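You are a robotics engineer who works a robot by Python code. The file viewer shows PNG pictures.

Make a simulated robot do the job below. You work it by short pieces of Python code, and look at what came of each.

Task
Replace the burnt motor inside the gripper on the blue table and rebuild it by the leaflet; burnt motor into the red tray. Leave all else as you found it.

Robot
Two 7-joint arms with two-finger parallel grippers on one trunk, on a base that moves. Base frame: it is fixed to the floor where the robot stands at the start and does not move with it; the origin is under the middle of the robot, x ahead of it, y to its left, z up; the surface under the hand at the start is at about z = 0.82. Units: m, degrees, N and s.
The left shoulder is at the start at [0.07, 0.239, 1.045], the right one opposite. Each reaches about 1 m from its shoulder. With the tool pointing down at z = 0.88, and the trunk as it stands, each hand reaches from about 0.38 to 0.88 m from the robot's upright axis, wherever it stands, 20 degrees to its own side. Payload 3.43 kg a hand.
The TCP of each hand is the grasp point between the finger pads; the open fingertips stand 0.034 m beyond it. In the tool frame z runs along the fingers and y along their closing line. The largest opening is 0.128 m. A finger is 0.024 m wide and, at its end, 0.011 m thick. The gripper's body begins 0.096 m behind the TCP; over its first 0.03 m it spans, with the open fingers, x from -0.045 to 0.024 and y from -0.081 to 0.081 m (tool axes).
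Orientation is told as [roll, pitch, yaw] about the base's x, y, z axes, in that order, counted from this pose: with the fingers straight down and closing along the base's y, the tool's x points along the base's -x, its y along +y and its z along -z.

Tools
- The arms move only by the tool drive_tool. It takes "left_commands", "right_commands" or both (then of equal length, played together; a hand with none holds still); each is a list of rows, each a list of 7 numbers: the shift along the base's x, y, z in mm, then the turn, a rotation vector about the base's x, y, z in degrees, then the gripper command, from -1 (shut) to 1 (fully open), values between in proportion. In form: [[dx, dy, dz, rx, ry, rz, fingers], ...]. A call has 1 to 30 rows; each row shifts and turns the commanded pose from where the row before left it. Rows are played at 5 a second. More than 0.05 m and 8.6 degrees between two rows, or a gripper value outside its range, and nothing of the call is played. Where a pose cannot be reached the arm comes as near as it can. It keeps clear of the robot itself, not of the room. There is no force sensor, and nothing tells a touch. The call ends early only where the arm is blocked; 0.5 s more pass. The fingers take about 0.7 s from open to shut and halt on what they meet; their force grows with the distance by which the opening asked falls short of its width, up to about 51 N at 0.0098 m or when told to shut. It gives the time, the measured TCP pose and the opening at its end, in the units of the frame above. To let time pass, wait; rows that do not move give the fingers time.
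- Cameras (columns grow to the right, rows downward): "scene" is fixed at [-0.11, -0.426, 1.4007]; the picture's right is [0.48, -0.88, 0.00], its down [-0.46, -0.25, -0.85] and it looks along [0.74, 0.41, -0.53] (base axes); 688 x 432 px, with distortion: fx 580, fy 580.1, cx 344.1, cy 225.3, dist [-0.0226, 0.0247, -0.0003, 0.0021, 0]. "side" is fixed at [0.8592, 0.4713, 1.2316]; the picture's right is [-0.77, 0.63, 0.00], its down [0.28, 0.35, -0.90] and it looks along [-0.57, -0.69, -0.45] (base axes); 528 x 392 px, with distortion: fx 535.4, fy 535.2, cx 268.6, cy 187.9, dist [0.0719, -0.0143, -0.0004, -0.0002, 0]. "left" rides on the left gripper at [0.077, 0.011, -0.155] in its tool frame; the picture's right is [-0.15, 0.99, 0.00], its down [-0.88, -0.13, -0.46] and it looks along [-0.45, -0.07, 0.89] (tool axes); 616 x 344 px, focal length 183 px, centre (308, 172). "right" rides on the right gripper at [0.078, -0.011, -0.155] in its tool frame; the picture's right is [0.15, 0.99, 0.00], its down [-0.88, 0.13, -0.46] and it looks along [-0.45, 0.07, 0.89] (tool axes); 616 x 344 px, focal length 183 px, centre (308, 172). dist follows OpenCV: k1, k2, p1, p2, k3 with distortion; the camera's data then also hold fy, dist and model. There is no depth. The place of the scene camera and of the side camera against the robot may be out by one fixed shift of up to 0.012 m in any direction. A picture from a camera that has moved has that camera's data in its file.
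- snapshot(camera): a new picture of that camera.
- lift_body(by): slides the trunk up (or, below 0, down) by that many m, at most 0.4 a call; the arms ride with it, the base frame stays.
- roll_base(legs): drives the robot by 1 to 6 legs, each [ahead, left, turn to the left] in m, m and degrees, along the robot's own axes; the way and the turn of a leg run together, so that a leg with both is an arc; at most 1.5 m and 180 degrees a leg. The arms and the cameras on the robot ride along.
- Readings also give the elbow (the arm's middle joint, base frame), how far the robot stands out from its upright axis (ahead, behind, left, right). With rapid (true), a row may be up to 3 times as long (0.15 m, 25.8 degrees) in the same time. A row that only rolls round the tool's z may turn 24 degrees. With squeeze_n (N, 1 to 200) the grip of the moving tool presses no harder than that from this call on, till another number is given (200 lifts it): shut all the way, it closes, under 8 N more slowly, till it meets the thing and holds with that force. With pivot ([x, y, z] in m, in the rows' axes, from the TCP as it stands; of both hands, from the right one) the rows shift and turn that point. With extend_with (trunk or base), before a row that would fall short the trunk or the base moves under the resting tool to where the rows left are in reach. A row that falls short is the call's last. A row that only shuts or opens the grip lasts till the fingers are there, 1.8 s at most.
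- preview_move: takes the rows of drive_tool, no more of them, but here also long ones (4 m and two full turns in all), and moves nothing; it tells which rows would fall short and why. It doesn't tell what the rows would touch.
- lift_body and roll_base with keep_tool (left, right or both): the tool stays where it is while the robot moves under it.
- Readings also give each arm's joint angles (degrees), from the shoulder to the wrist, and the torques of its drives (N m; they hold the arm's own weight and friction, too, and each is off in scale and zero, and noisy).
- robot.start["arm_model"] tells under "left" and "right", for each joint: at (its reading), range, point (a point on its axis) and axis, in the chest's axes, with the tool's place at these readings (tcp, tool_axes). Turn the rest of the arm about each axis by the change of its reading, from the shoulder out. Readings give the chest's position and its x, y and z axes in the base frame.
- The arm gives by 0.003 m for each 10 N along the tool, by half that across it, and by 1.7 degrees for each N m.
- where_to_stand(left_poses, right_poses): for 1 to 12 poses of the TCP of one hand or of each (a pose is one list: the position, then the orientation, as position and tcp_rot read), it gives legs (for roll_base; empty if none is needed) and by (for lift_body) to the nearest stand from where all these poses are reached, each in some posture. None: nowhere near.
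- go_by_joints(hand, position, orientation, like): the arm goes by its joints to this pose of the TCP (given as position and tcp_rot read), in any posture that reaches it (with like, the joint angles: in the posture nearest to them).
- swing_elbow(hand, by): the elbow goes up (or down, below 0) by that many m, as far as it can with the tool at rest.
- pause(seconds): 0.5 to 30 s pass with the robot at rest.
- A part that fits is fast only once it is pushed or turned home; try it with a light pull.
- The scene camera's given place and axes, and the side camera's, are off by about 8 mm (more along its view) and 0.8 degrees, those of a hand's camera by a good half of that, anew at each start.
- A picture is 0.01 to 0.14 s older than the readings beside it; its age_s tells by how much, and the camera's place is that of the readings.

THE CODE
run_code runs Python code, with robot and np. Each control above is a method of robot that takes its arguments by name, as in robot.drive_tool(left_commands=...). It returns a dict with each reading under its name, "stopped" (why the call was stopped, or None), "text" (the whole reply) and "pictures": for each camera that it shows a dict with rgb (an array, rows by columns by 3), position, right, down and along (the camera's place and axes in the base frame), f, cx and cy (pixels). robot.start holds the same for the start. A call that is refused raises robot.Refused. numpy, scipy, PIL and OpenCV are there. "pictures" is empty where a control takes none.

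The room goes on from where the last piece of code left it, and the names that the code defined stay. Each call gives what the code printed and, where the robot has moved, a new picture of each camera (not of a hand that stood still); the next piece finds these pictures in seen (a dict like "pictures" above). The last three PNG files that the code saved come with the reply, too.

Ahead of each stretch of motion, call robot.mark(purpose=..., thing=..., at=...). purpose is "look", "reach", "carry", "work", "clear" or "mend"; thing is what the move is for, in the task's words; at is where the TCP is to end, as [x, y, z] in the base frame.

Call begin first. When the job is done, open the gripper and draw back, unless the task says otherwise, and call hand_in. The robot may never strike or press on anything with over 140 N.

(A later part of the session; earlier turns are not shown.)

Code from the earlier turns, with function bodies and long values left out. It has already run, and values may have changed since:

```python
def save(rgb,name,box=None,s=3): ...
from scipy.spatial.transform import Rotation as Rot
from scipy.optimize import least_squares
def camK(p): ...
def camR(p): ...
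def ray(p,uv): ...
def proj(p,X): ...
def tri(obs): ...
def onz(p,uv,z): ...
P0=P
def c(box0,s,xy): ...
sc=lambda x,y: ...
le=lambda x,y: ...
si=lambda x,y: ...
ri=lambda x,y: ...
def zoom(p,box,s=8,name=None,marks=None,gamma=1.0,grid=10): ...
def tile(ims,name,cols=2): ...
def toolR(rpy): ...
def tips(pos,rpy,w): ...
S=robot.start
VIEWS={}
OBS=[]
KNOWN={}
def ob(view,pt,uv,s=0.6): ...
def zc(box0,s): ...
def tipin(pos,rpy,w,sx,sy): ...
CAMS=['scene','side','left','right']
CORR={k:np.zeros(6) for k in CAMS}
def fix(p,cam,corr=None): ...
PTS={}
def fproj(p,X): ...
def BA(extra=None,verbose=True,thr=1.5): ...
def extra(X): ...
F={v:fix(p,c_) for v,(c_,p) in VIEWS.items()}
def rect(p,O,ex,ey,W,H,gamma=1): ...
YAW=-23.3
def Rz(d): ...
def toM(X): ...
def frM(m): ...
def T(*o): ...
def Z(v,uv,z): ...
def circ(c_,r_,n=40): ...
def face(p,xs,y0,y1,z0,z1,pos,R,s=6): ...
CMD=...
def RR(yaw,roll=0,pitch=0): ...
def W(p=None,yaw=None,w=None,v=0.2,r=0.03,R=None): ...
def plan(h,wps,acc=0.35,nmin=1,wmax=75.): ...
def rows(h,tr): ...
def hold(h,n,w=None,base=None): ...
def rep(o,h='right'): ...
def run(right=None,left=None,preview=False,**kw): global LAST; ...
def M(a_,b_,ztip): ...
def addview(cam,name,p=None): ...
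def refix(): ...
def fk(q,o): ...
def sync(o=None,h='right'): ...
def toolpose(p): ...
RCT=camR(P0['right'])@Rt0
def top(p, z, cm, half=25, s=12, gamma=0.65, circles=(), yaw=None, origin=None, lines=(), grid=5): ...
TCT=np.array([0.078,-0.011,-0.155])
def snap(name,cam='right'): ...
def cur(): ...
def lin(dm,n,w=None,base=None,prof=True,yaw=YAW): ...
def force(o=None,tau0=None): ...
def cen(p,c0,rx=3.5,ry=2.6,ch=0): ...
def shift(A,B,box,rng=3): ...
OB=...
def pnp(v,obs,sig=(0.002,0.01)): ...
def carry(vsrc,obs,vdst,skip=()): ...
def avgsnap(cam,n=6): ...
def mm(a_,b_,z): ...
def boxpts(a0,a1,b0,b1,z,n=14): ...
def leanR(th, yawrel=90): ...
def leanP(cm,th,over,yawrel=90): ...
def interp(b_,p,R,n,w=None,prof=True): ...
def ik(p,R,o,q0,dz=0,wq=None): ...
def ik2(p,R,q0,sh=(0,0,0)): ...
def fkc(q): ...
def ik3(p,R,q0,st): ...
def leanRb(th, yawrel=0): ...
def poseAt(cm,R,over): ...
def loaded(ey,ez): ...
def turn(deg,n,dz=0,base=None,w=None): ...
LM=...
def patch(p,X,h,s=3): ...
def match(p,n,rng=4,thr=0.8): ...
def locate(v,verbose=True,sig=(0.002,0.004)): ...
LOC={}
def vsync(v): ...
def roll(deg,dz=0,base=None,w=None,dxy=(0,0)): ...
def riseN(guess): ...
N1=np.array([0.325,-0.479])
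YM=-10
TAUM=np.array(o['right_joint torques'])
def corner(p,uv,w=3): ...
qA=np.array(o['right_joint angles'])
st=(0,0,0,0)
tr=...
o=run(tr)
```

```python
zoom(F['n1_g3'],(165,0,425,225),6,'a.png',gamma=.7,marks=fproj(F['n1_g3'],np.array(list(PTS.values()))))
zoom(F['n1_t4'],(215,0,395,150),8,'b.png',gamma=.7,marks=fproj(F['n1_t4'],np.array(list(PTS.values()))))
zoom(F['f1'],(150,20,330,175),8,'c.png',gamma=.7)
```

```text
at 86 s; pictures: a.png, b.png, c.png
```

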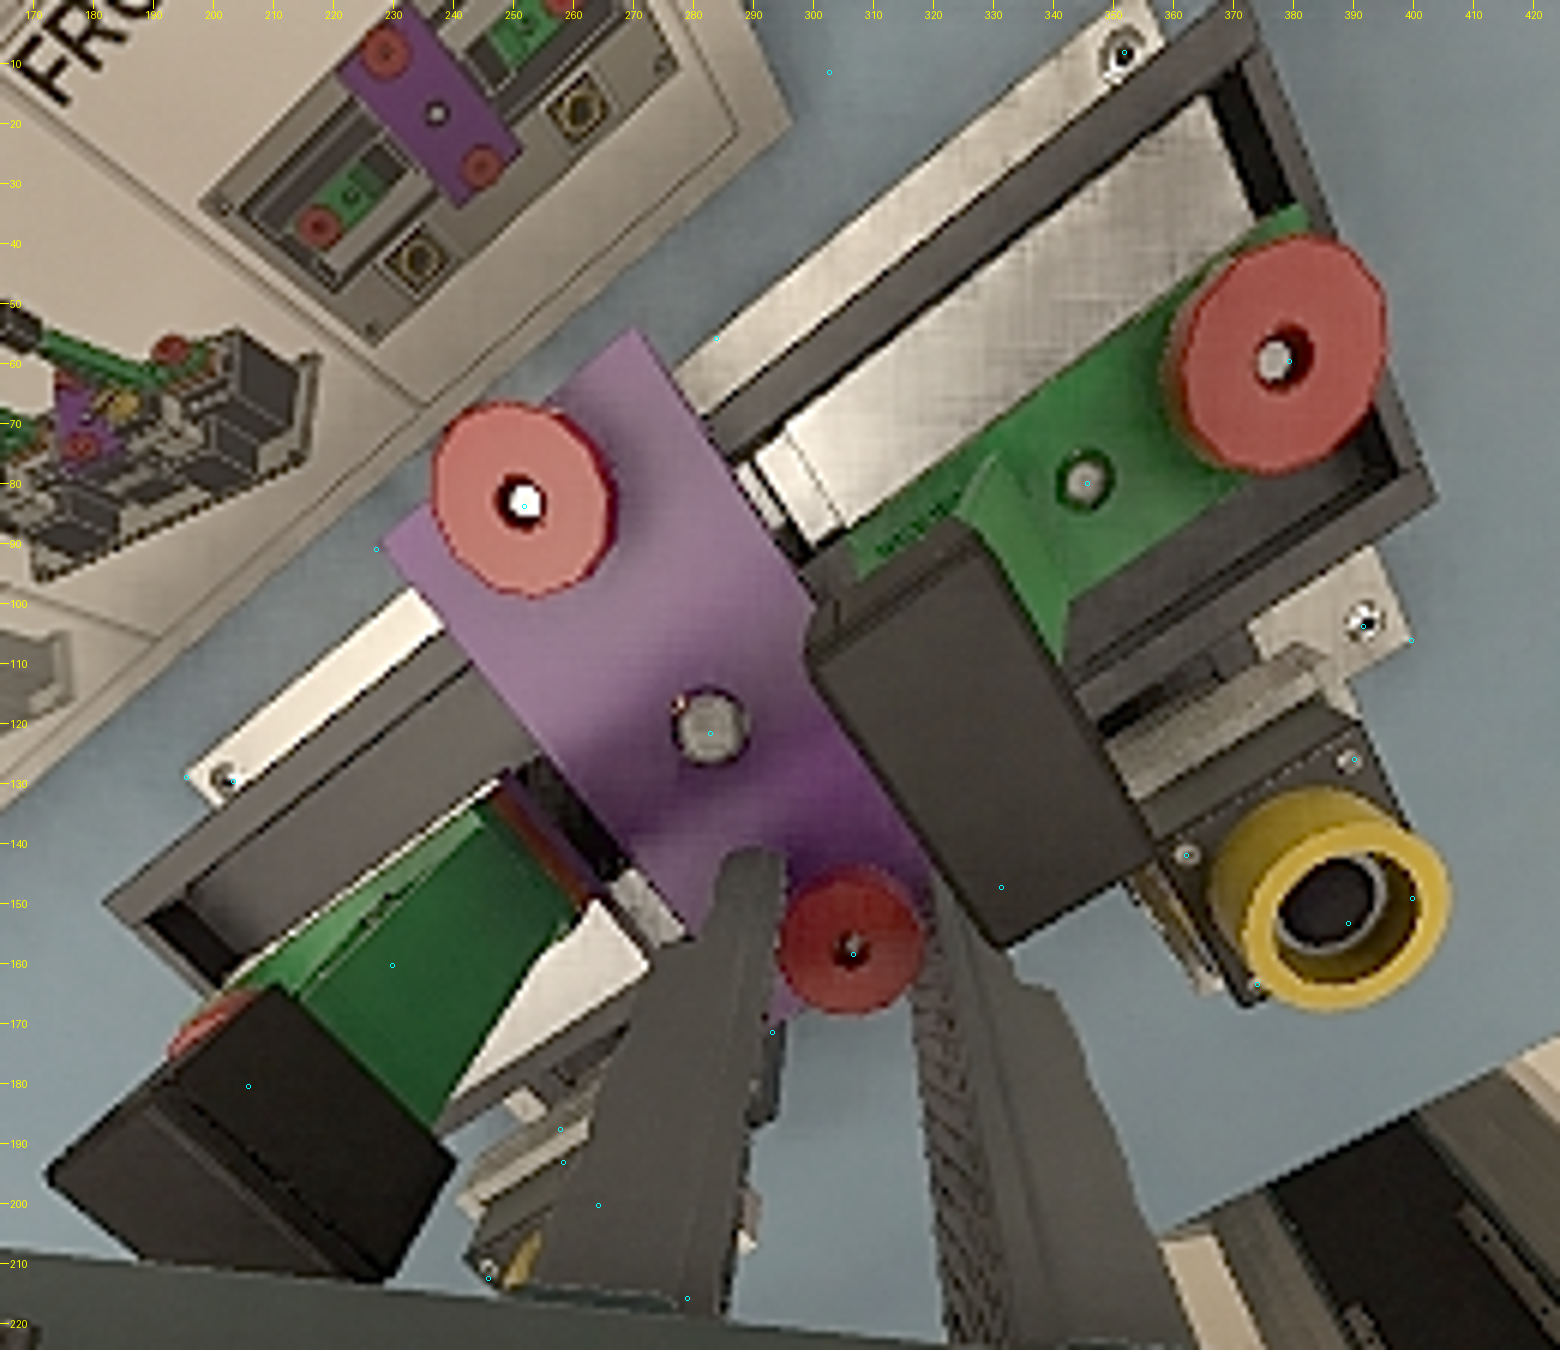

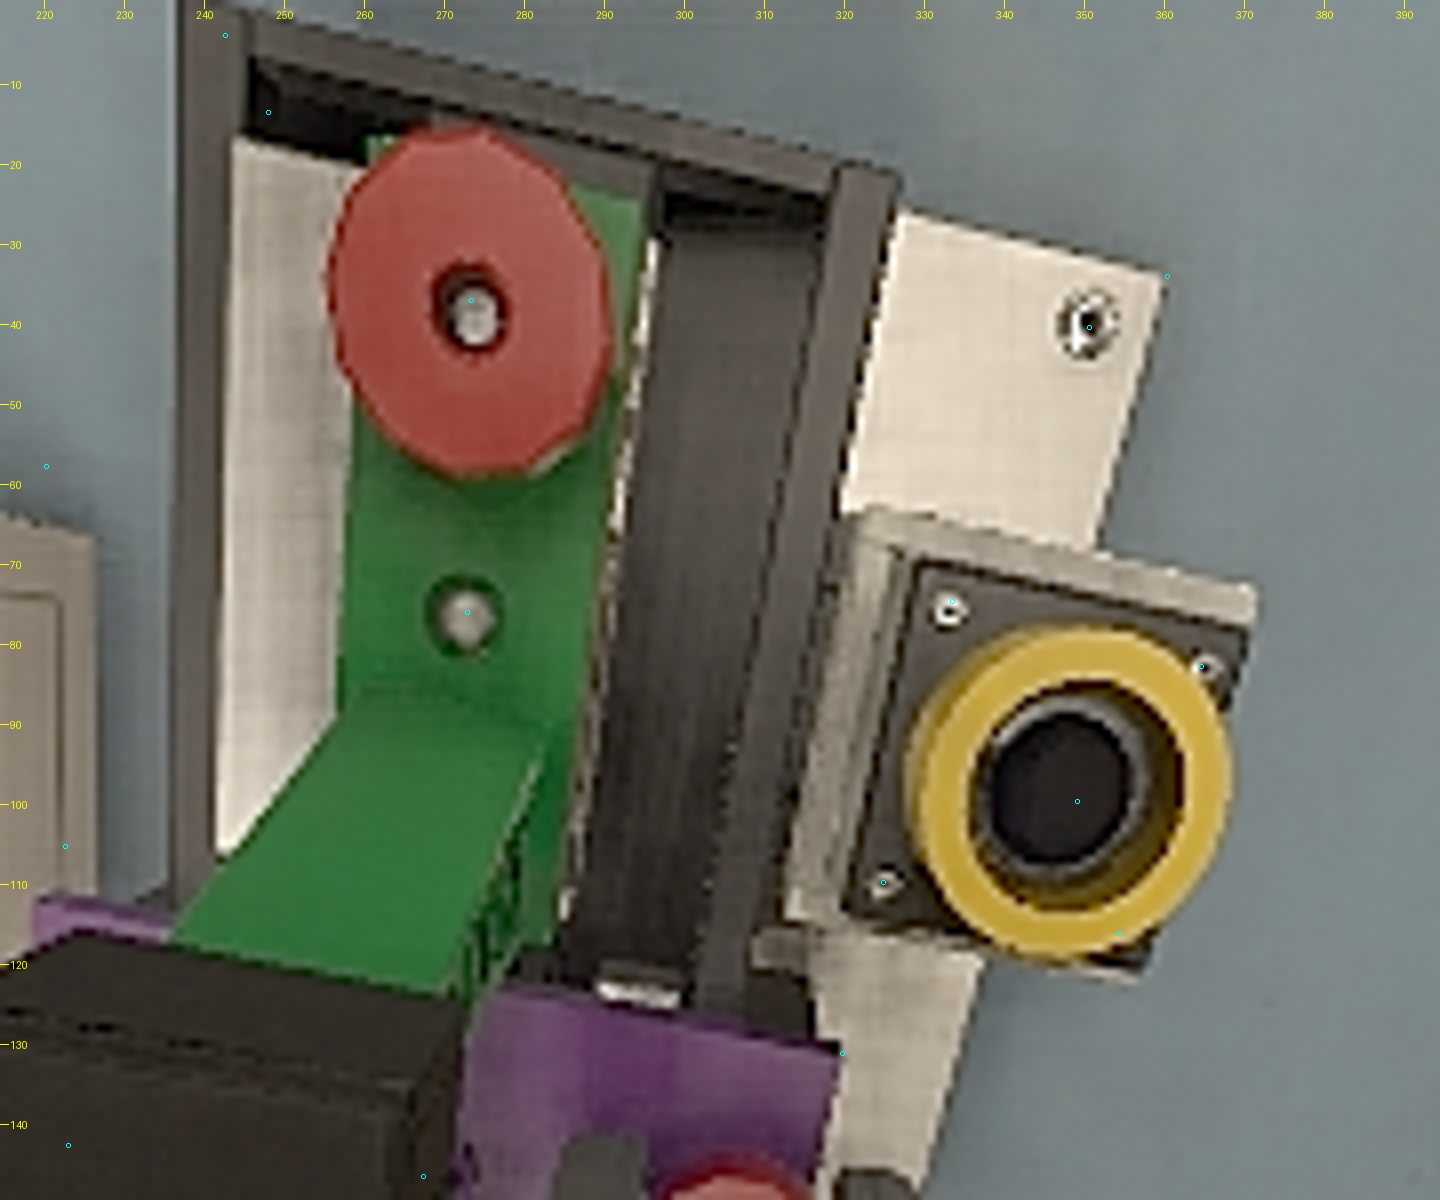

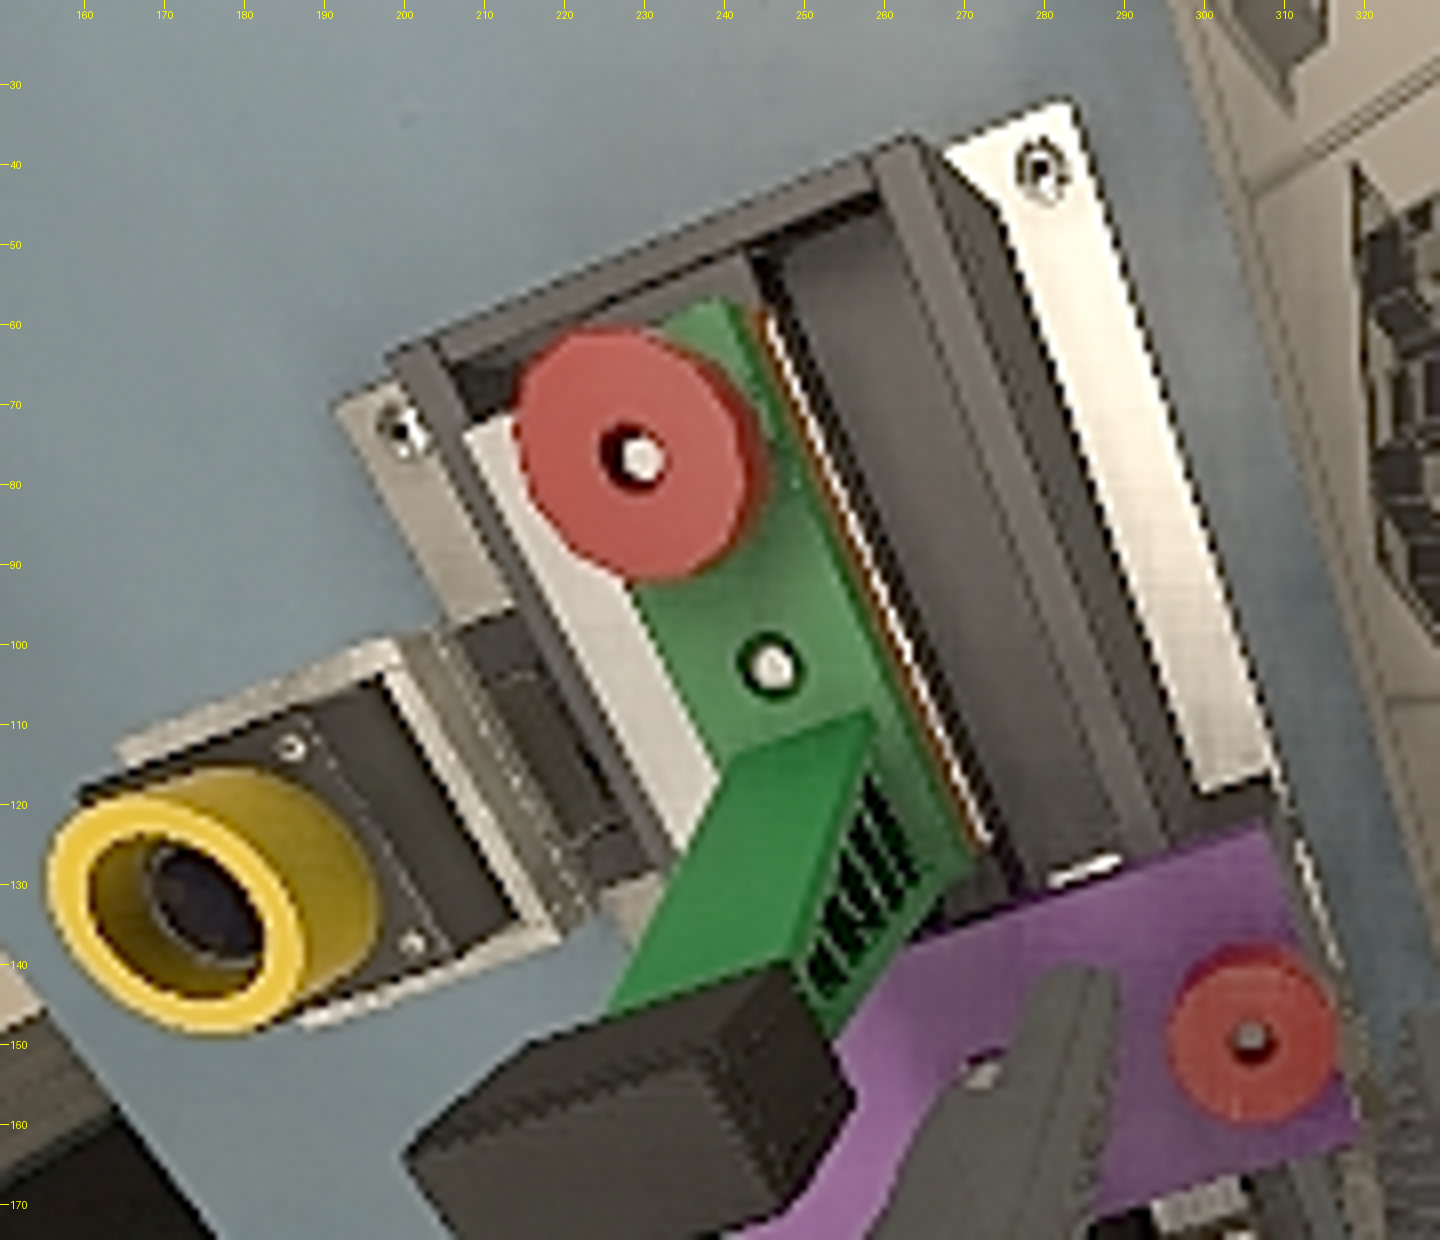

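```python
a=zc((165,0),6)
OB['n1_g3']={n:a(*xy) for n,xy in dict(nutN=(851,950),nutF=(522,501),nutR=(1281,357),shaft=(711,727),pinR=(1085,481),scFR=(1122,55),scNR=(1365,623),plNR=(1411,638),scFL=(227,779),plFL=(186,775),cR2=(1349,761),cR4=(1186,855),cR3=(1256,986),yelR=(1346,917),brFL=(380,543),brFR=(633,325),cL4=(487,1268)).items()}
a=zc((215,0),8)
OB['n1_t4']={n:a(*xy) for n,xy in dict(nutR=(471,307),pinR=(465,617),scNR=(1088,324),plNR=(1165,272),cR2=(948,609),cR1=(1205,667),cR4=(884,884),yelR=(1074,800),brNR=(841,1052)).items()}
a=zc((150,20),8)
OB['f1']={n:a(*xy) for n,xy in dict(nutF=(1251,1042),nutL=(632,458),pinL=(771,666),scFL=(1042,171),plFL=(1073,97),scNL=(403,432),plNL=(333,408),cL3=(291,748),cL2=(412,943),yelL=(175,914),brFL=(1263,815),brFR=(1358,1135)).items()}
OB['n1_g3'].pop('cL4')
MATN={'matNR','matNL','matFL','matFR','r1b','r1c','r2b','r2c'}
OBS2=[o_ for o_ in OBS if o_[1] not in KNOWN or not(o_[0] in('right0','left0'))]
for v in('r2','n1_turn','n1_g3','n1_t4','f1','m1','m2'):
    for n,uv in OB[v].items(): OBS2.append((v,n,uv[0],uv[1],0.4))
OBS2=[o_ for o_ in OBS2 if not(o_[1] in('brNL','brNR') and o_[0] in('r1','left0','l1')) and not(o_[0]=='left0' and o_[1] in('matFR','newbody'))]
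TIPOBS={'right':[((-1,-1),(246.6,156.0)),((1,-1),(246.2,135.7)),((-1,1),(360.5,169.8)),((1,1),(365.5,151.7))],'left':[((-1,-1),(257.3,173.5)),((1,-1),(252.3,156.4)),((-1,1),(367.6,159.7)),((1,1),(367.6,140.4))]}
MOUNT={'right':(RCT,TCT),'left':(camR(P0['left'])@toolR(S['left_tcp_rot']),np.array([0.077,0.011,-0.155]))}
def toolcam(h,corr=None):
    Rm,t=MOUNT[h];return fix(dict(position=t,right=Rm[0],down=Rm[1],along=Rm[2],f=182.8,cx=308.,cy=172.),h,corr)
def BA2(thr=1.2):
    from collections import Counter
    from scipy.sparse import lil_matrix
    cnt=Counter(o_[1] for o_ in OBS2);obs=[o_ for o_ in OBS2 if o_[1] in KNOWN or cnt[o_[1]]>1]
    names=sorted({o_[1] for o_ in obs if o_[1] not in KNOWN});idx={n:i for i,n in enumerate(names)}
    X0=np.array([tri([(fix(VIEWS[o_[0]][1],VIEWS[o_[0]][0]),o_[2:4]) for o_ in obs if o_[1]==n])[0] for n in names])
    vs=sorted({o_[0] for o_ in obs});hv=[v for v in vs if VIEWS[v][0] in('left','right')];byv={v:[o_ for o_ in obs if o_[0]==v] for v in vs};nv=len(hv);o0=24+6*nv
    RS={v:camR(VIEWS[v][1]) for v in vs}
    def cam(x,v):
        c_,p=VIEWS[v];i=CAMS.index(c_);d=x[6*i:6*i+6].copy()
        if v in hv: j=hv.index(v);d+=x[24+6*j:30+6*j]
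        q=dict(p);R2=Rot.from_rotvec(d[3:]).as_matrix()@RS[v];q['position']=p['position']+RS[v].T@d[:3];q['right'],q['down'],q['along']=R2;return q
    def res(x,full=False):
        X=x[o0:].reshape(-1,3);out=[];inf=[]
        for v in vs:
            oo=byv[v];XX=np.array([KNOWN[o_[1]] if o_[1] in KNOWN else X[idx[o_[1]]] for o_ in oo])
            e=fproj(cam(x,v),XX)-np.array([o_[2:4] for o_ in oo]);out.append((e/np.array([[o_[4]*(2 if o_[1] in KNOWN else 1)] for o_ in oo])).ravel())
            if full: inf+=[(v,o_[1],ee.round(1)) for o_,ee in zip(oo,e)]
        for h in('left','right'):
            i=CAMS.index(h);e=fproj(toolcam(h,x[6*i:6*i+6]),np.array([[sx*.0113,sy*.064,.034] for (sx,sy),_ in TIPOBS[h]]))-np.array([u for _,u in TIPOBS[h]]);out.append(e.ravel()/0.35)
            if full: inf+=[(h,'tip',ee.round(1)) for ee in e]
        if full: return inf
        for i in range(4):
            st_,sr=(0.010,0.012) if i<2 else (0.004,0.007);out.append(x[6*i:6*i+6]/np.array([st_,st_,st_*1.3,sr,sr,sr]))
        out.append((x[24:o0].reshape(-1,6)/np.array([.0007]*3+[.002]*3)).ravel())
        out.append(np.array(extra({n:X[i] for n,i in idx.items()})))
        return np.concatenate(out)
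    s=least_squares(res,np.r_[np.concatenate([CORR[k] for k in CAMS]),np.zeros(6*nv),X0.ravel()],loss='soft_l1',x_scale=0.001,max_nfev=25)
    for i,k in enumerate(CAMS): CORR[k]=s.x[6*i:6*i+6].copy();print(k,(CORR[k][:3]*1000).round(1),np.degrees(CORR[k][3:]).round(2))
    for n,i in idx.items(): PTS[n]=s.x[o0+3*i:o0+3+3*i].copy()
    inf=res(s.x,True);print('rms',np.sqrt(np.mean([e[2]**2 for e in inf])))
    for e in inf:
        if np.abs(e[2]).max()>thr or e[1]=='tip': print('  ',e)
    for j,v in enumerate(hv): print(v,(s.x[24+6*j:27+6*j]*1000).round(1),np.degrees(s.x[27+6*j:30+6*j]).round(2))
    refix()
BA2()
for n in PTS: print(n,PTS[n],(toM(PTS[n])*1000).round(1))
```

```text
scene [ 6.8  7.5 -5.4] [ 0.53  0.16 -0.48]
side [12.  -3.5  8.7] [ 0.01  0.33 -0.42]
left [-2.8 -2.5 -2.5] [ 0.42 -0.41  0.31]
right [0.7 1.6 4.4] [ 0.68 -0.27 -0.51]
rms 0.27071920672329275
   ('side0', 'scFR', array([ 1.4, -0. ]))
   ('left', 'tip', array([0.3, 0.2]))
   ('left', 'tip', array([-0.1, -0.3]))
   ('left', 'tip', array([-0.1, -0.2]))
   ('left', 'tip', array([0. , 0.1]))
   ('right', 'tip', array([-0. , -0.1]))
   ('right', 'tip', array([0. , 0.3]))
   ('right', 'tip', array([-0.5,  0.3]))
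   ('right', 'tip', array([0.1, 0.1]))
f1 [ 0.1 -0.5 -0.3] [-0.04 -0.03 -0.  ]
l1 [ 0.1  0.3 -0.1] [ 0.06  0.01 -0.02]
left0 [-0.5  0.2 -0.1] [ 0.02 -0.    0.03]
m1 [0.1 0.1 0.2] [0.06 0.04 0.04]
m2 [-0.2 -0.  -0.2] [ 0.01 -0.02 -0.02]
n1_g3 [ 0.2 -0.4  0.4] [-0.02 -0.04 -0.01]
n1_t4 [ 0.  -0.5 -0. ] [ 0.01 -0.   -0.04]
n1_turn [ 0.6  0.4 -0.4] [-0.05 -0.   -0.08]
r1 [ 0.  -0.6  1. ] [-0.03 -0.08  0.06]
r2 [-0.5 -0.2 -0.8] [-0.03  0.05  0.11]
right0 [ 0.4 -0.2  0. ] [-0.04 -0.02 -0.06]
brFL [ 0.5149 -0.1332  0.8992] [ 52.7  27.2 899.2]
brFR [ 0.4939 -0.1807  0.901 ] [ 52.3 -24.8 901. ]
brNL [ 0.4186 -0.0925  0.8993] [-51.8  26.5 899.3]
brNR [ 0.399  -0.1402  0.8991] [-50.9 -25.1 899.1]
cL1 [ 0.4131 -0.0592  0.9406] [-70.1  54.9 940.6]
cL2 [ 0.4348 -0.069   0.9408] [-46.2  54.5 940.8]
cR1 [ 0.3609 -0.1802  0.9407] [-70.  -76.9 940.7]
cR2 [ 0.3828 -0.1899  0.9407] [-46.2 -77.2 940.7]
cR3 [ 0.3705 -0.1581  0.9407] [-70.1 -52.8 940.7]
lfBL [0.6624 0.1584 0.8273] [ 72.9 353.4 827.3]
lfBR [ 0.4933 -0.231   0.8431] [ 71.6 -71.2 843.1]
lfTR [ 0.6341 -0.2817  1.0854] [ 221.   -62.1 1085.4]
matFL [ 0.4421 -0.352   0.8238] [  72.5 -202.6  823.8]
matFR [ 0.4391 -0.5014  0.8235] [ 128.8 -341.   823.5]
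matNL [ 0.2935 -0.348   0.8233] [ -65.6 -257.7  823.3]
matNR [ 0.2897 -0.4974  0.8236] [ -10.  -396.4  823.6]
nutF [ 0.495  -0.1535  0.9145] [ 42.5   0.6 914.5]
nutL [ 0.4936 -0.052   0.9298] [  1.1  93.3 929.8]
nutN [ 0.4181 -0.1202  0.9145] [-41.3   0.8 914.5]
nutR [ 0.4196 -0.2219  0.9298] [  0.3 -91.9 929.8]
pinR [ 0.4294 -0.199   0.9156] [  0.2 -67.  915.6]
plFL [ 0.5562 -0.0411  0.8266] [ 54.2 128.1 826.6]
plFR [ 0.4557 -0.2751  0.8269] [  54.5 -126.5  826.9]
plNL [0.4319 0.0118 0.8267] [-80.9 127.5 826.7]
plNR [ 0.3317 -0.2215  0.8268] [ -80.6 -126.4  826.8]
scFL [ 0.5466 -0.0455  0.8271] [ 47.1 120.3 827.1]
scFR [ 0.4515 -0.2653  0.8267] [  46.7 -119.3  826.7]
scNL [0.4377 0.0016 0.827 ] [-71.4 120.4 827. ]
shaft [ 0.4568 -0.137   0.9023] [  0.9   0.7 902.3]
yelL [ 0.4283 -0.0528  0.9566] [-58.6  66.8 956.6]
yelR [ 0.3763 -0.1739  0.9565] [-58.5 -65.  956.5]
cL3 [ 0.4442 -0.0469  0.9406] [-46.3  78.5 940.6]
cL4 [ 0.4226 -0.037   0.9405] [-70.1  79.  940.5]
cR4 [ 0.3925 -0.1676  0.941 ] [-46.1 -52.8 941. ]
newbody [ 0.5323 -0.607   0.8512] [ 256.2 -401.   851.2]
newtop [ 0.5302 -0.6055  0.8771] [ 253.7 -400.5  877.1]
pinL [ 0.4835 -0.0746  0.9151] [  0.8  68.6 915.1]
r1b [ 0.3339 -0.3644  0.836 ] [ -22.1 -256.8  836. ]
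r1c [ 0.3534 -0.3641  0.8362] [  -4.3 -248.7  836.2]
r2b [ 0.4095 -0.3661  0.8359] [  48.1 -228.4  835.9]
r2c [ 0.4294 -0.3657  0.8355] [  66.2 -220.2  835.5]
scNR [ 0.3434 -0.2184  0.8268] [ -71.1 -118.9  826.8]
at 86 s; pictures: none, as the robot has not moved
```

```python
LM.update({'plFL':5,'cR2':3.5,'cL3':3.5,'plFR':5})
REF={}
for v in('r1','r2','n1_turn','n1_g3','n1_t4','f1'):
    q,tp,e,rms=pnp(v,OB[v],(0.002,0.004));REF[v]=q;LOC[v]=(q,tp,e);print(v,(toM(tp)*1000-[0,0,34]).round(1),e.round(2),rms.round(2))
for v in('n1_grip','n1_grip2','n1_free','n1_up'): locate(v)
for v in('m1','m2'):
    q,tp,e,rms=pnp(v,OB[v],(0.002,0.004));LOC[v]=(q,tp,e);print(v,tp,e.round(2),rms.round(2))
print(cur())
```

```text
r1 [-42.7   0.1 928. ] [ -0.04  -0.   -23.34] 0.2
r2 [-41.2   1.7 904.4] [ -0.07  -0.03 -23.3 ] 0.13
n1_turn [-41.3   0.5 906.6] [-0.03  0.39 21.35] 0.21
n1_g3 [-41.1   1.3 903.1] [  0.01  -0.26 114.74] 0.25
n1_t4 [-41.2   0.9 904. ] [-0.06 -0.52 69.82] 0.23
f1 [ 42.8   1.1 927.8] [  -0.15   -0.25 -139.62] 0.23
n1_grip tips [-41.8   0.8 902.9] rpy [ -0.19   0.05 -23.31] rms 0.13 16 | minus cmd [-1.2  0.3  0.2]
n1_grip2 tips [-41.2   1.2 901.8] rpy [-0.45  0.16 76.59] rms 0.34 9 | minus cmd [-0.5  0.2  2.8]
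n1_free tips [-41.7   1.6 907.4] rpy [-0.24 -0.28 75.92] rms 0.28 9 | minus cmd [-0.1  0.9 -2.8]
n1_up tips [-41.3   0.5 929. ] rpy [ 0.04 -0.21 75.87] rms 0.29 10 | minus cmd [ 0.3 -0.2 -3.3]
m1 [ 0.3261 -0.4798  0.871 ] [-0.13 -0.06 -9.91] 0.17
m2 [ 0.3249 -0.4799  0.8611] [-0.07 -0.06 -9.93] 0.19
[ 42.1   0.5 924. ]
at 86 s; pictures: none, as the robot has not moved
```

```python
vsync('f1');FP=M(42.5,0.7,903.6)
tr=interp(CMD['right'],FP,RR(-140-24),3,w=0.034);tr+=roll(-108,base=tr[-1]);tr+=hold('right',1,w=0,base=tr[-1])
o=run(tr);TAUF=np.array(o['right_joint torques']);snap('f2');locate('f2')
cF=cen(P0['side'],(184.7,166.8),2.8,1.8)
def riseF(guess):
    sd_=avgsnap('side',3);c1=cen(sd_,(cF[0],cF[1]-0.64*guess),2.8,1.8);return round((cF[1]-c1[1])/0.64,2),sd_
robot.mark(purpose='work',thing='far red thumb nut: unscrew it',at=(FP+[0,0,0.006]).tolist())
ims=[];TF=0
if not o['stopped'] and 0.021<o['right_gripper_width']<0.027:
    o=run(roll(330,dz=3.6));TF+=330;r1_,sd_=riseF(TF/360*0.9);print('turned',TF,'rise',r1_,force(tau0=TAUF),cur());snap('f3');locate('f3')
    tile([zoom(F['f2'],(288,138,324,174),16,gamma=.6,grid=5),zoom(F['f3'],(288,138,324,174),16,gamma=.6,grid=5),zoom(sd_,(168,150,204,186),16,gamma=.6,grid=5)],'a.png',3)
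```

```text
Traceback (most recent call last):
  File "code57", line 4, in <module>
    o=run(tr);TAUF=np.array(o['right_joint torques']);snap('f2');locate('f2')
  File "code10", line 51, in run
    o=robot.drive_tool(**{h+'_commands':rows(h,tr[i:i+30]) for h,tr in T_.items()},**kw)
Refused: row 2 steps farther than a row can; nothing moved
at 86 s; pictures: scene, side
```

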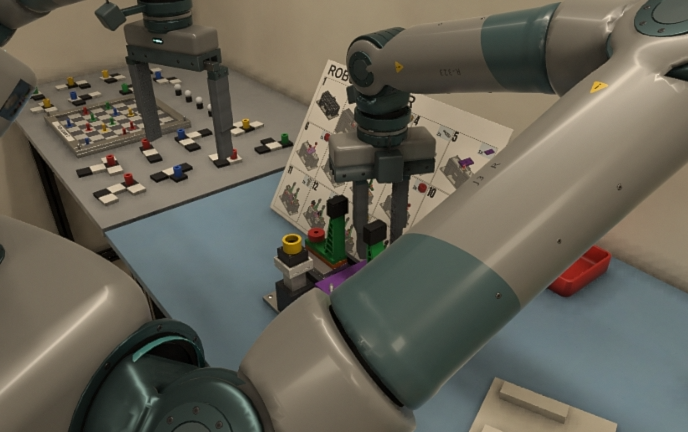

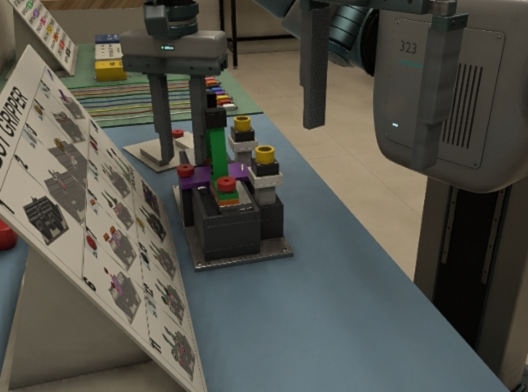

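```python
robot.mark(purpose='reach',thing='far red thumb nut on the purple bridge',at=FP.tolist())
tr=interp(CMD['right'],FP,RR(-140-27),4,w=0.034);tr+=roll(-105,base=tr[-1]);tr+=hold('right',1,w=0,base=tr[-1])
o=run(tr);TAUF=np.array(o['right_joint torques']);snap('f2');locate('f2')
cF=cen(P0['side'],(184.7,166.8),2.8,1.8)
def riseF(guess):
    sd_=avgsnap('side',3);c1=cen(sd_,(cF[0],cF[1]-0.64*guess),2.8,1.8);return round((cF[1]-c1[1])/0.64,2),sd_
robot.mark(purpose='work',thing='far red thumb nut: unscrew it',at=(FP+[0,0,0.006]).tolist())
ims=[];TF=0
if not o['stopped'] and 0.021<o['right_gripper_width']<0.027:
    o=run(roll(330,dz=3.6));TF+=330;r1_,sd_=riseF(TF/360*0.9);print('turned',TF,'rise',r1_,force(tau0=TAUF),cur());snap('f3');locate('f3')
    tile([zoom(F['f2'],(288,138,324,174),16,gamma=.6,grid=5),zoom(F['f3'],(288,138,324,174),16,gamma=.6,grid=5),zoom(sd_,(168,150,204,186),16,gamma=.6,grid=5)],'a.png',3)
```

```text
t=88.5 stop=None pos=[ 0.4947 -0.1524  0.9352] M=[ 41.8   1.6 935.2] err=[-0.3  1.1 -2.4] rot=[-0.1, -0.2, 88.0] w=0.0227
   q=[140.1, 26.5, -134.9, 119.6, -54.9, 58.3, 157.0] tau=[19.42, -3.85, 5.51, -2.88, 0.72, -0.03, -0.07]
f2 tips [ 43.    1.3 902.4] rpy [-0.03 -0.12 87.93] rms 0.26 3 | minus cmd [ 0.5  0.6 -1.2]
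t=92.1 stop=None pos=[ 0.4959 -0.1526  0.9367] M=[ 43.    1.8 936.7] err=[ 0.9  0.9 -4.5] rot=[0.0, -0.2, 58.0] w=0.0227
   q=[105.4, 38.5, -87.8, 119.8, -74.0, 94.0, -155.9] tau=[24.07, -1.43, 9.59, -0.74, 1.72, 0.78, -0.26]
turned 330 rise 0.88 [-3.5 -5.  12.9] [ 42.5   0.7 907.2]
f3 tips [ 42.9   1.3 903.2] rpy [ 0.05 -0.11 57.85] rms 0.29 8 | minus cmd [ 0.4  0.6 -4. ]
at 92 s; pictures: scene, right, side, a.png
```

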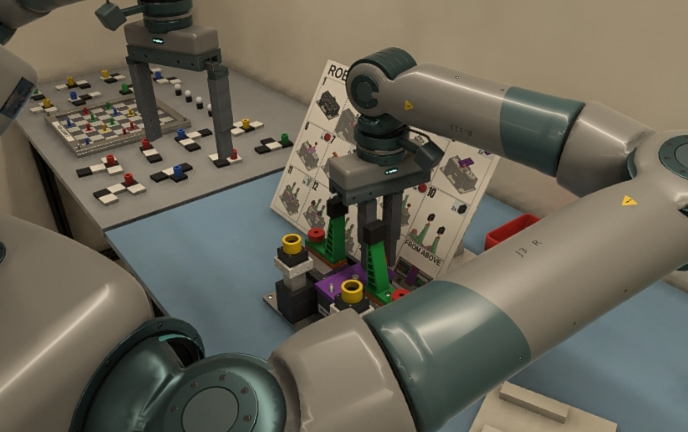

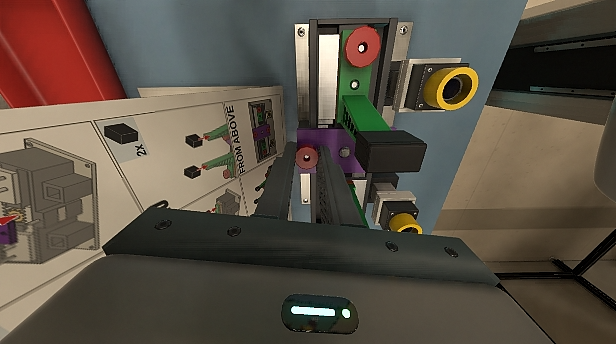

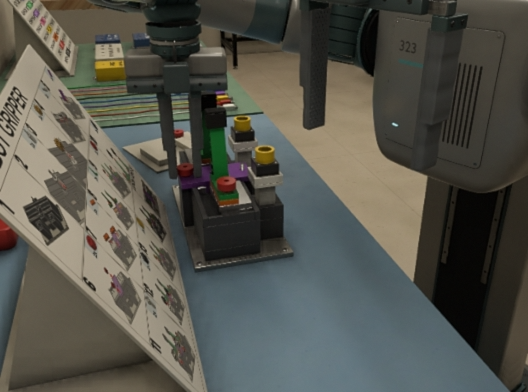

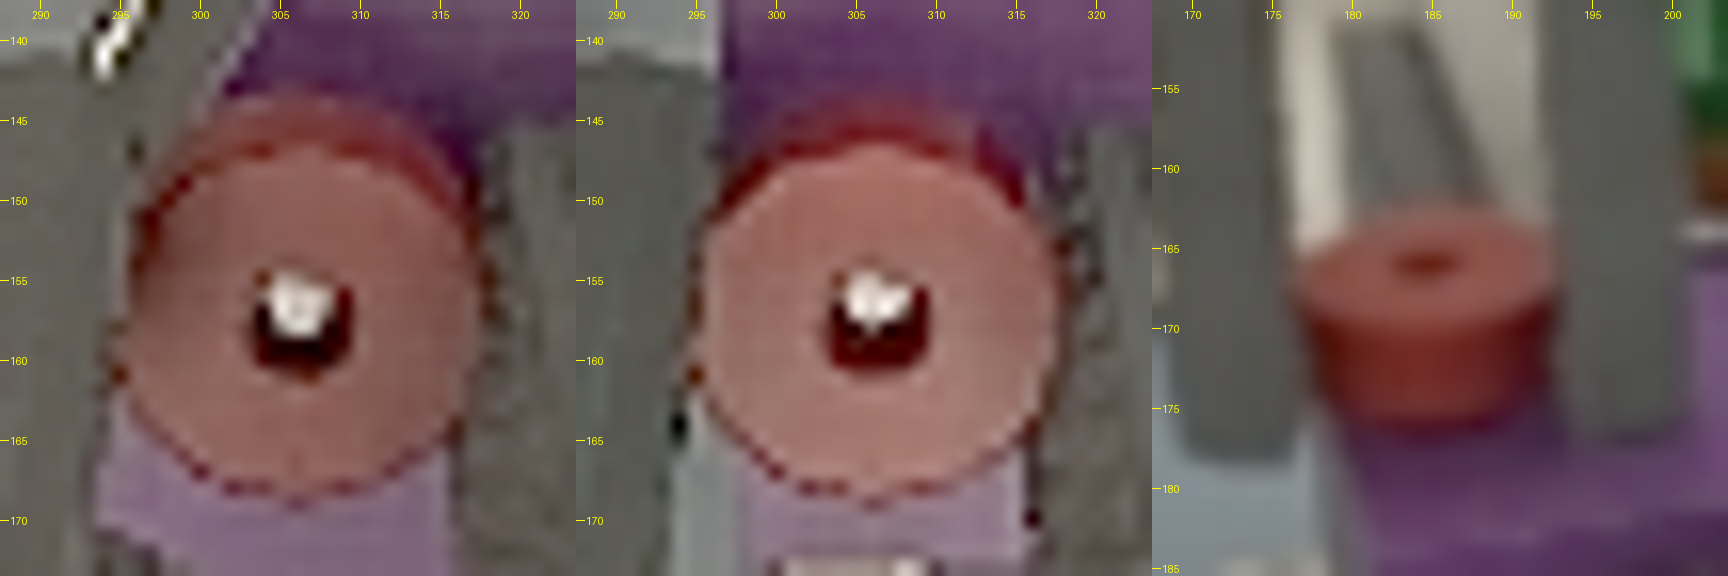

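```python
ims=[]
for k in range(4):
    tr=hold('right',1,w=0.034);tr+=roll(-330,dz=-2.3,base=tr[-1]);tr+=hold('right',1,w=0,base=tr[-1])
    o=run(tr)
    if o['stopped'] or not 0.021<o['right_gripper_width']<0.027: break
    o=run(roll(330,dz=3.3));TF+=330
    r1_,sd_=riseF(TF/360*0.97);print('turned',TF,'rise',r1_,force(tau0=TAUF),cur());snap('f_s%d'%TF);locate('f_s%d'%TF)
    ims+=[zoom(sd_,(168,150,204,186),12,gamma=.6,grid=5),zoom(F['f_s%d'%TF],(288,138,324,174),12,gamma=.6,grid=5)]
    if o['stopped'] or r1_>TF/360*1.0+0.8: break
tile(ims,'a.png',4)
```

```text
t=96.3 stop=None pos=[ 0.4943 -0.1546  0.9356] M=[ 42.3  -0.6 935.6] err=[-0.7 -1.1 -3.3] rot=[-0.1, 0.1, 87.7] w=0.024
   q=[137.3, 28.8, -130.6, 119.6, -57.9, 62.0, 159.8] tau=[21.26, -3.0, 6.49, -2.91, 0.24, 0.32, -0.18]
t=99.9 stop=None pos=[ 0.4954 -0.1519  0.9364] M=[ 42.2   2.3 936.4] err=[ 0.4  1.6 -5.8] rot=[-0.1, -0.3, 58.0] w=0.0226
   q=[105.3, 38.5, -87.8, 119.9, -74.2, 93.8, -155.9] tau=[24.89, -0.51, 10.07, -0.07, 2.18, 1.2, -0.26]
turned 660 rise 1.73 [-4.9 -7.5 15.5] [ 42.5   0.7 908.2]
f_s660 tips [ 42.9   2.1 903.2] rpy [-0.07 -0.28 57.89] rms 0.3 9 | minus cmd [ 0.4  1.4 -5. ]
t=104.3 stop=None pos=[ 0.4957 -0.1538  0.9354] M=[ 43.3   0.7 935.4] err=[ 0.7 -0.3 -4.5] rot=[0.0, -0.1, 88.0] w=0.0239
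   q=[136.8, 29.2, -130.0, 119.6, -58.1, 62.3, 159.8] tau=[22.53, -3.83, 8.07, -3.42, 0.48, -0.16, -0.2]
t=107.9 stop=None pos=[ 0.4954 -0.1525  0.9362] M=[ 42.5   1.7 936.2] err=[ 0.4  1.  -7. ] rot=[0.2, -0.1, 57.9] w=0.0239
   q=[105.2, 38.4, -87.4, 119.5, -73.8, 94.3, -155.8] tau=[24.51, -2.1, 10.31, -1.25, 1.39, -0.04, -0.25]
turned 990 rise 2.53 [-3.  -1.4 13.3] [ 42.5   0.7 909.2]
f_s990 tips [ 42.7   1.2 903. ] rpy [ 0.24 -0.12 57.77] rms 0.29 9 | minus cmd [ 0.2  0.5 -6.2]
t=112.3 stop=None pos=[ 0.4957 -0.1522  0.9361] M=[ 42.6   2.1 936.1] err=[ 0.7  1.3 -4.8] rot=[-0.3, -0.1, 87.9] w=0.0239
   q=[136.3, 29.7, -129.0, 119.9, -59.1, 63.0, 160.9] tau=[21.25, -4.14, 7.85, -2.68, 1.26, 0.07, -0.25]
t=115.9 stop=None pos=[ 0.495  -0.1526  0.9367] M=[ 42.1   1.5 936.7] err=[-0.   0.9 -7.5] rot=[-0.1, -0.2, 57.7] w=0.0243
   q=[104.7, 38.5, -86.9, 119.9, -74.4, 94.6, -155.3] tau=[25.81, -0.98, 10.9, -0.87, 1.54, 0.69, -0.28]
turned 1320 rise 3.42 [-3.  -4.7 16.7] [ 42.5   0.7 910.2]
f_s1320 tips [ 42.8   1.3 903.4] rpy [-0.1  -0.15 57.52] rms 0.29 10 | minus cmd [ 0.3  0.6 -6.8]
t=120.3 stop=None pos=[ 0.4948 -0.1526  0.9348] M=[ 42.    1.4 934.8] err=[-0.2  0.9 -7.1] rot=[0.0, 0.1, 87.7] w=0.0226
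   q=[136.3, 29.4, -129.1, 119.6, -58.6, 63.3, 160.7] tau=[22.32, -2.72, 7.51, -2.73, 0.93, 0.38, -0.19]
t=123.9 stop=None pos=[ 0.4954 -0.1527  0.9382] M=[ 42.6   1.6 938.2] err=[ 0.4  0.8 -7. ] rot=[0.1, -0.2, 58.3] w=0.0226
   q=[104.8, 38.4, -86.7, 119.7, -74.0, 94.8, -156.0] tau=[23.98, -1.11, 9.52, -1.76, 0.85, 0.27, -0.24]
turned 1650 rise 6.7 [-0.4 -2.2 11.6] [ 42.5   0.7 911.2]
f_s1650 tips [ 42.1   0.9 905. ] rpy [-0.07 -0.2  58.1 ] rms 0.26 9 | minus cmd [-0.4  0.2 -6.2]
at 124 s; pictures: scene, side, a.png
```

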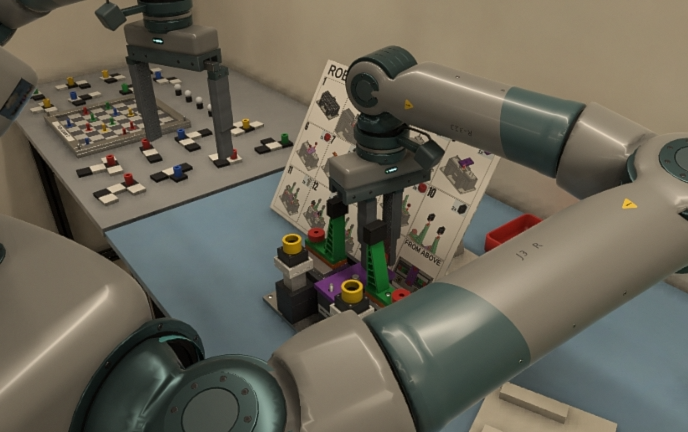

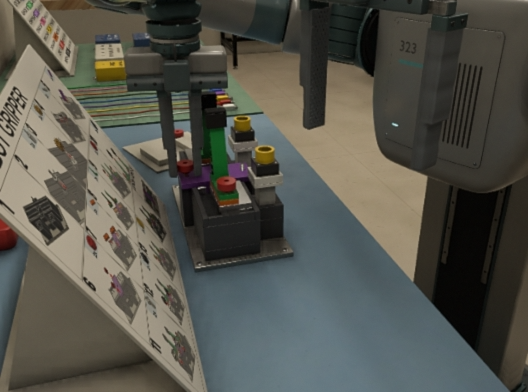

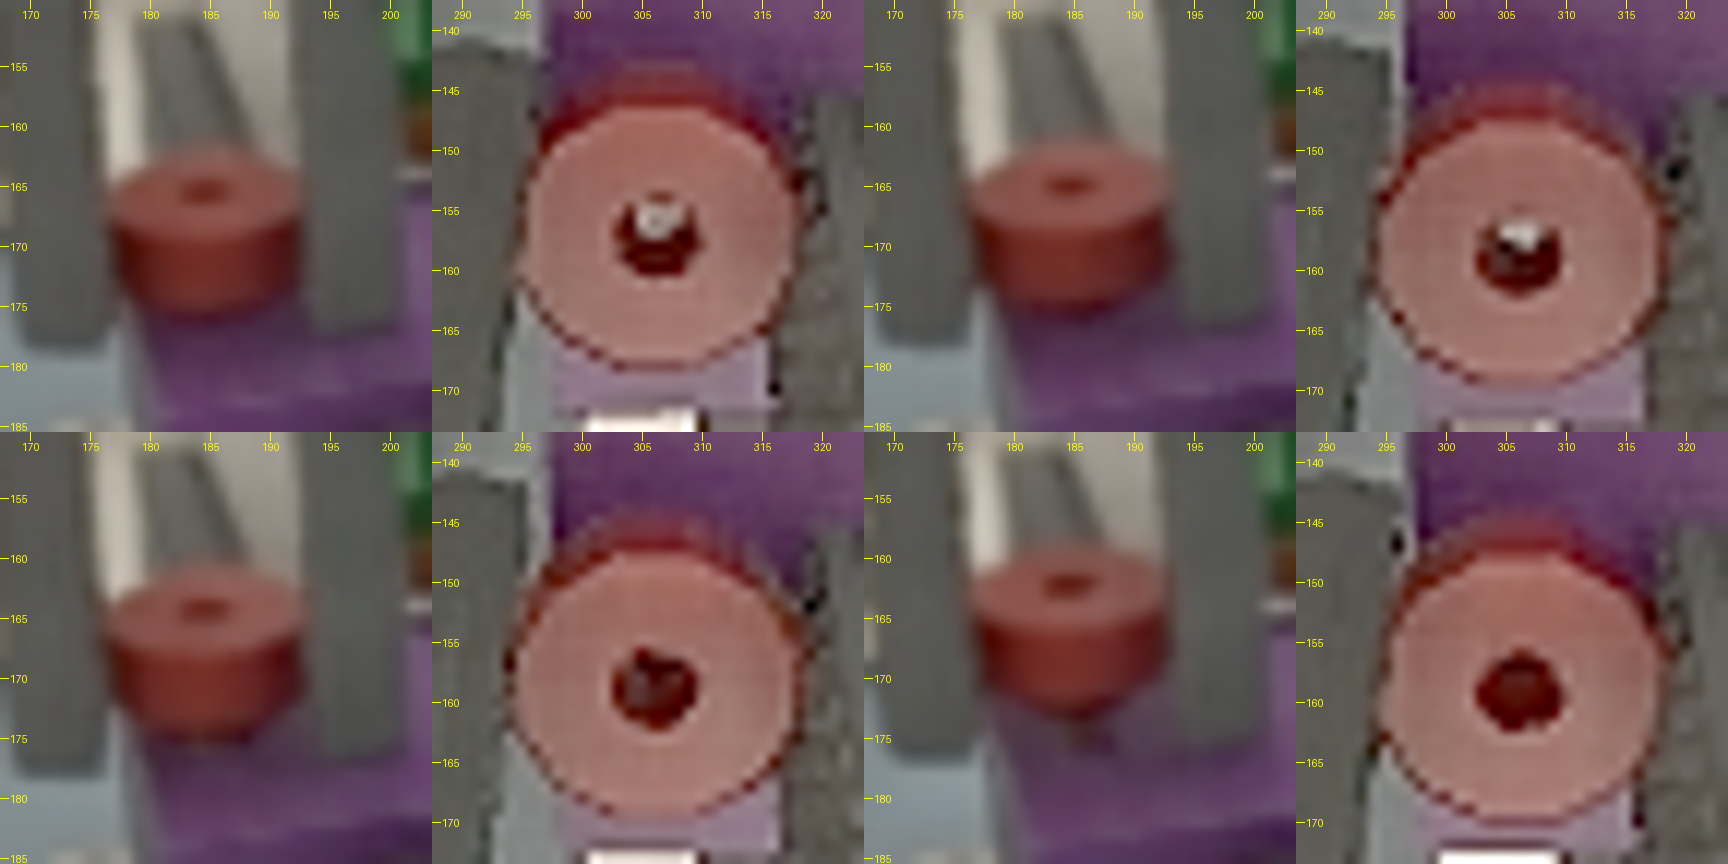

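```python
vsync('f_s1650');N2=np.array([0.372,-0.476])
robot.mark(purpose='carry',thing='far red thumb nut: to the mat',at=[N2[0],N2[1],0.860])
tr=plan('right',[W(M(42.1,0.9,925),yaw=58,v=0.08,r=0.0),W(M(44,0,1040),yaw=45,r=0.045),W([0.42,-0.37,1.04],r=0.08,v=0.24),W([N2[0],N2[1],0.97],yaw=YM,r=0.05,v=0.24),W([N2[0],N2[1],0.872],yaw=YM,v=0.14)])
print(len(tr),run(tr,preview=True))
for q in tr[:9]: print((toM(q['p'])*1000-[0,0,34]).round(0),q['R'].as_euler('xyz',degrees=True).round(1)[2])
o=run(tr);snap('m6');TAUM=np.array(o['right_joint torques']);print(toolpose(VIEWS['m6'][1])[0])
zoom(F['m6'],(230,40,470,230),6,'a.png',gamma=.8,marks=fproj(F['m6'],np.array(list(PTS.values()))))
```

```text
18 every row is in reach
[ 42.   1. 912.] 58.0
[ 42.   1. 927.] 57.7
[ 43.   1. 952.] 55.0
[ 43.   0. 989.] 50.8
[  44.   -6. 1021.] 46.4
[  46.  -31. 1034.] 40.4
[  49.  -77. 1029.] 33.4
[  52. -123. 1022.] 26.3
[  55. -170. 1015.] 19.2
t=128.8 stop=None pos=[ 0.3735 -0.4761  0.8699] M=[  58.5 -343.7  869.9] err=[ 1.5 -0.1 -2.1] rot=[-0.1, 0.1, -9.9] w=0.0226
   q=[106.2, 90.1, -94.2, 131.0, -82.2, 99.2, -128.8] tau=[10.19, -5.86, 9.1, -1.09, 0.12, 0.07, -0.18]
[ 0.3725 -0.476   0.8701]
at 129 s; pictures: scene, right, side, a.png
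```

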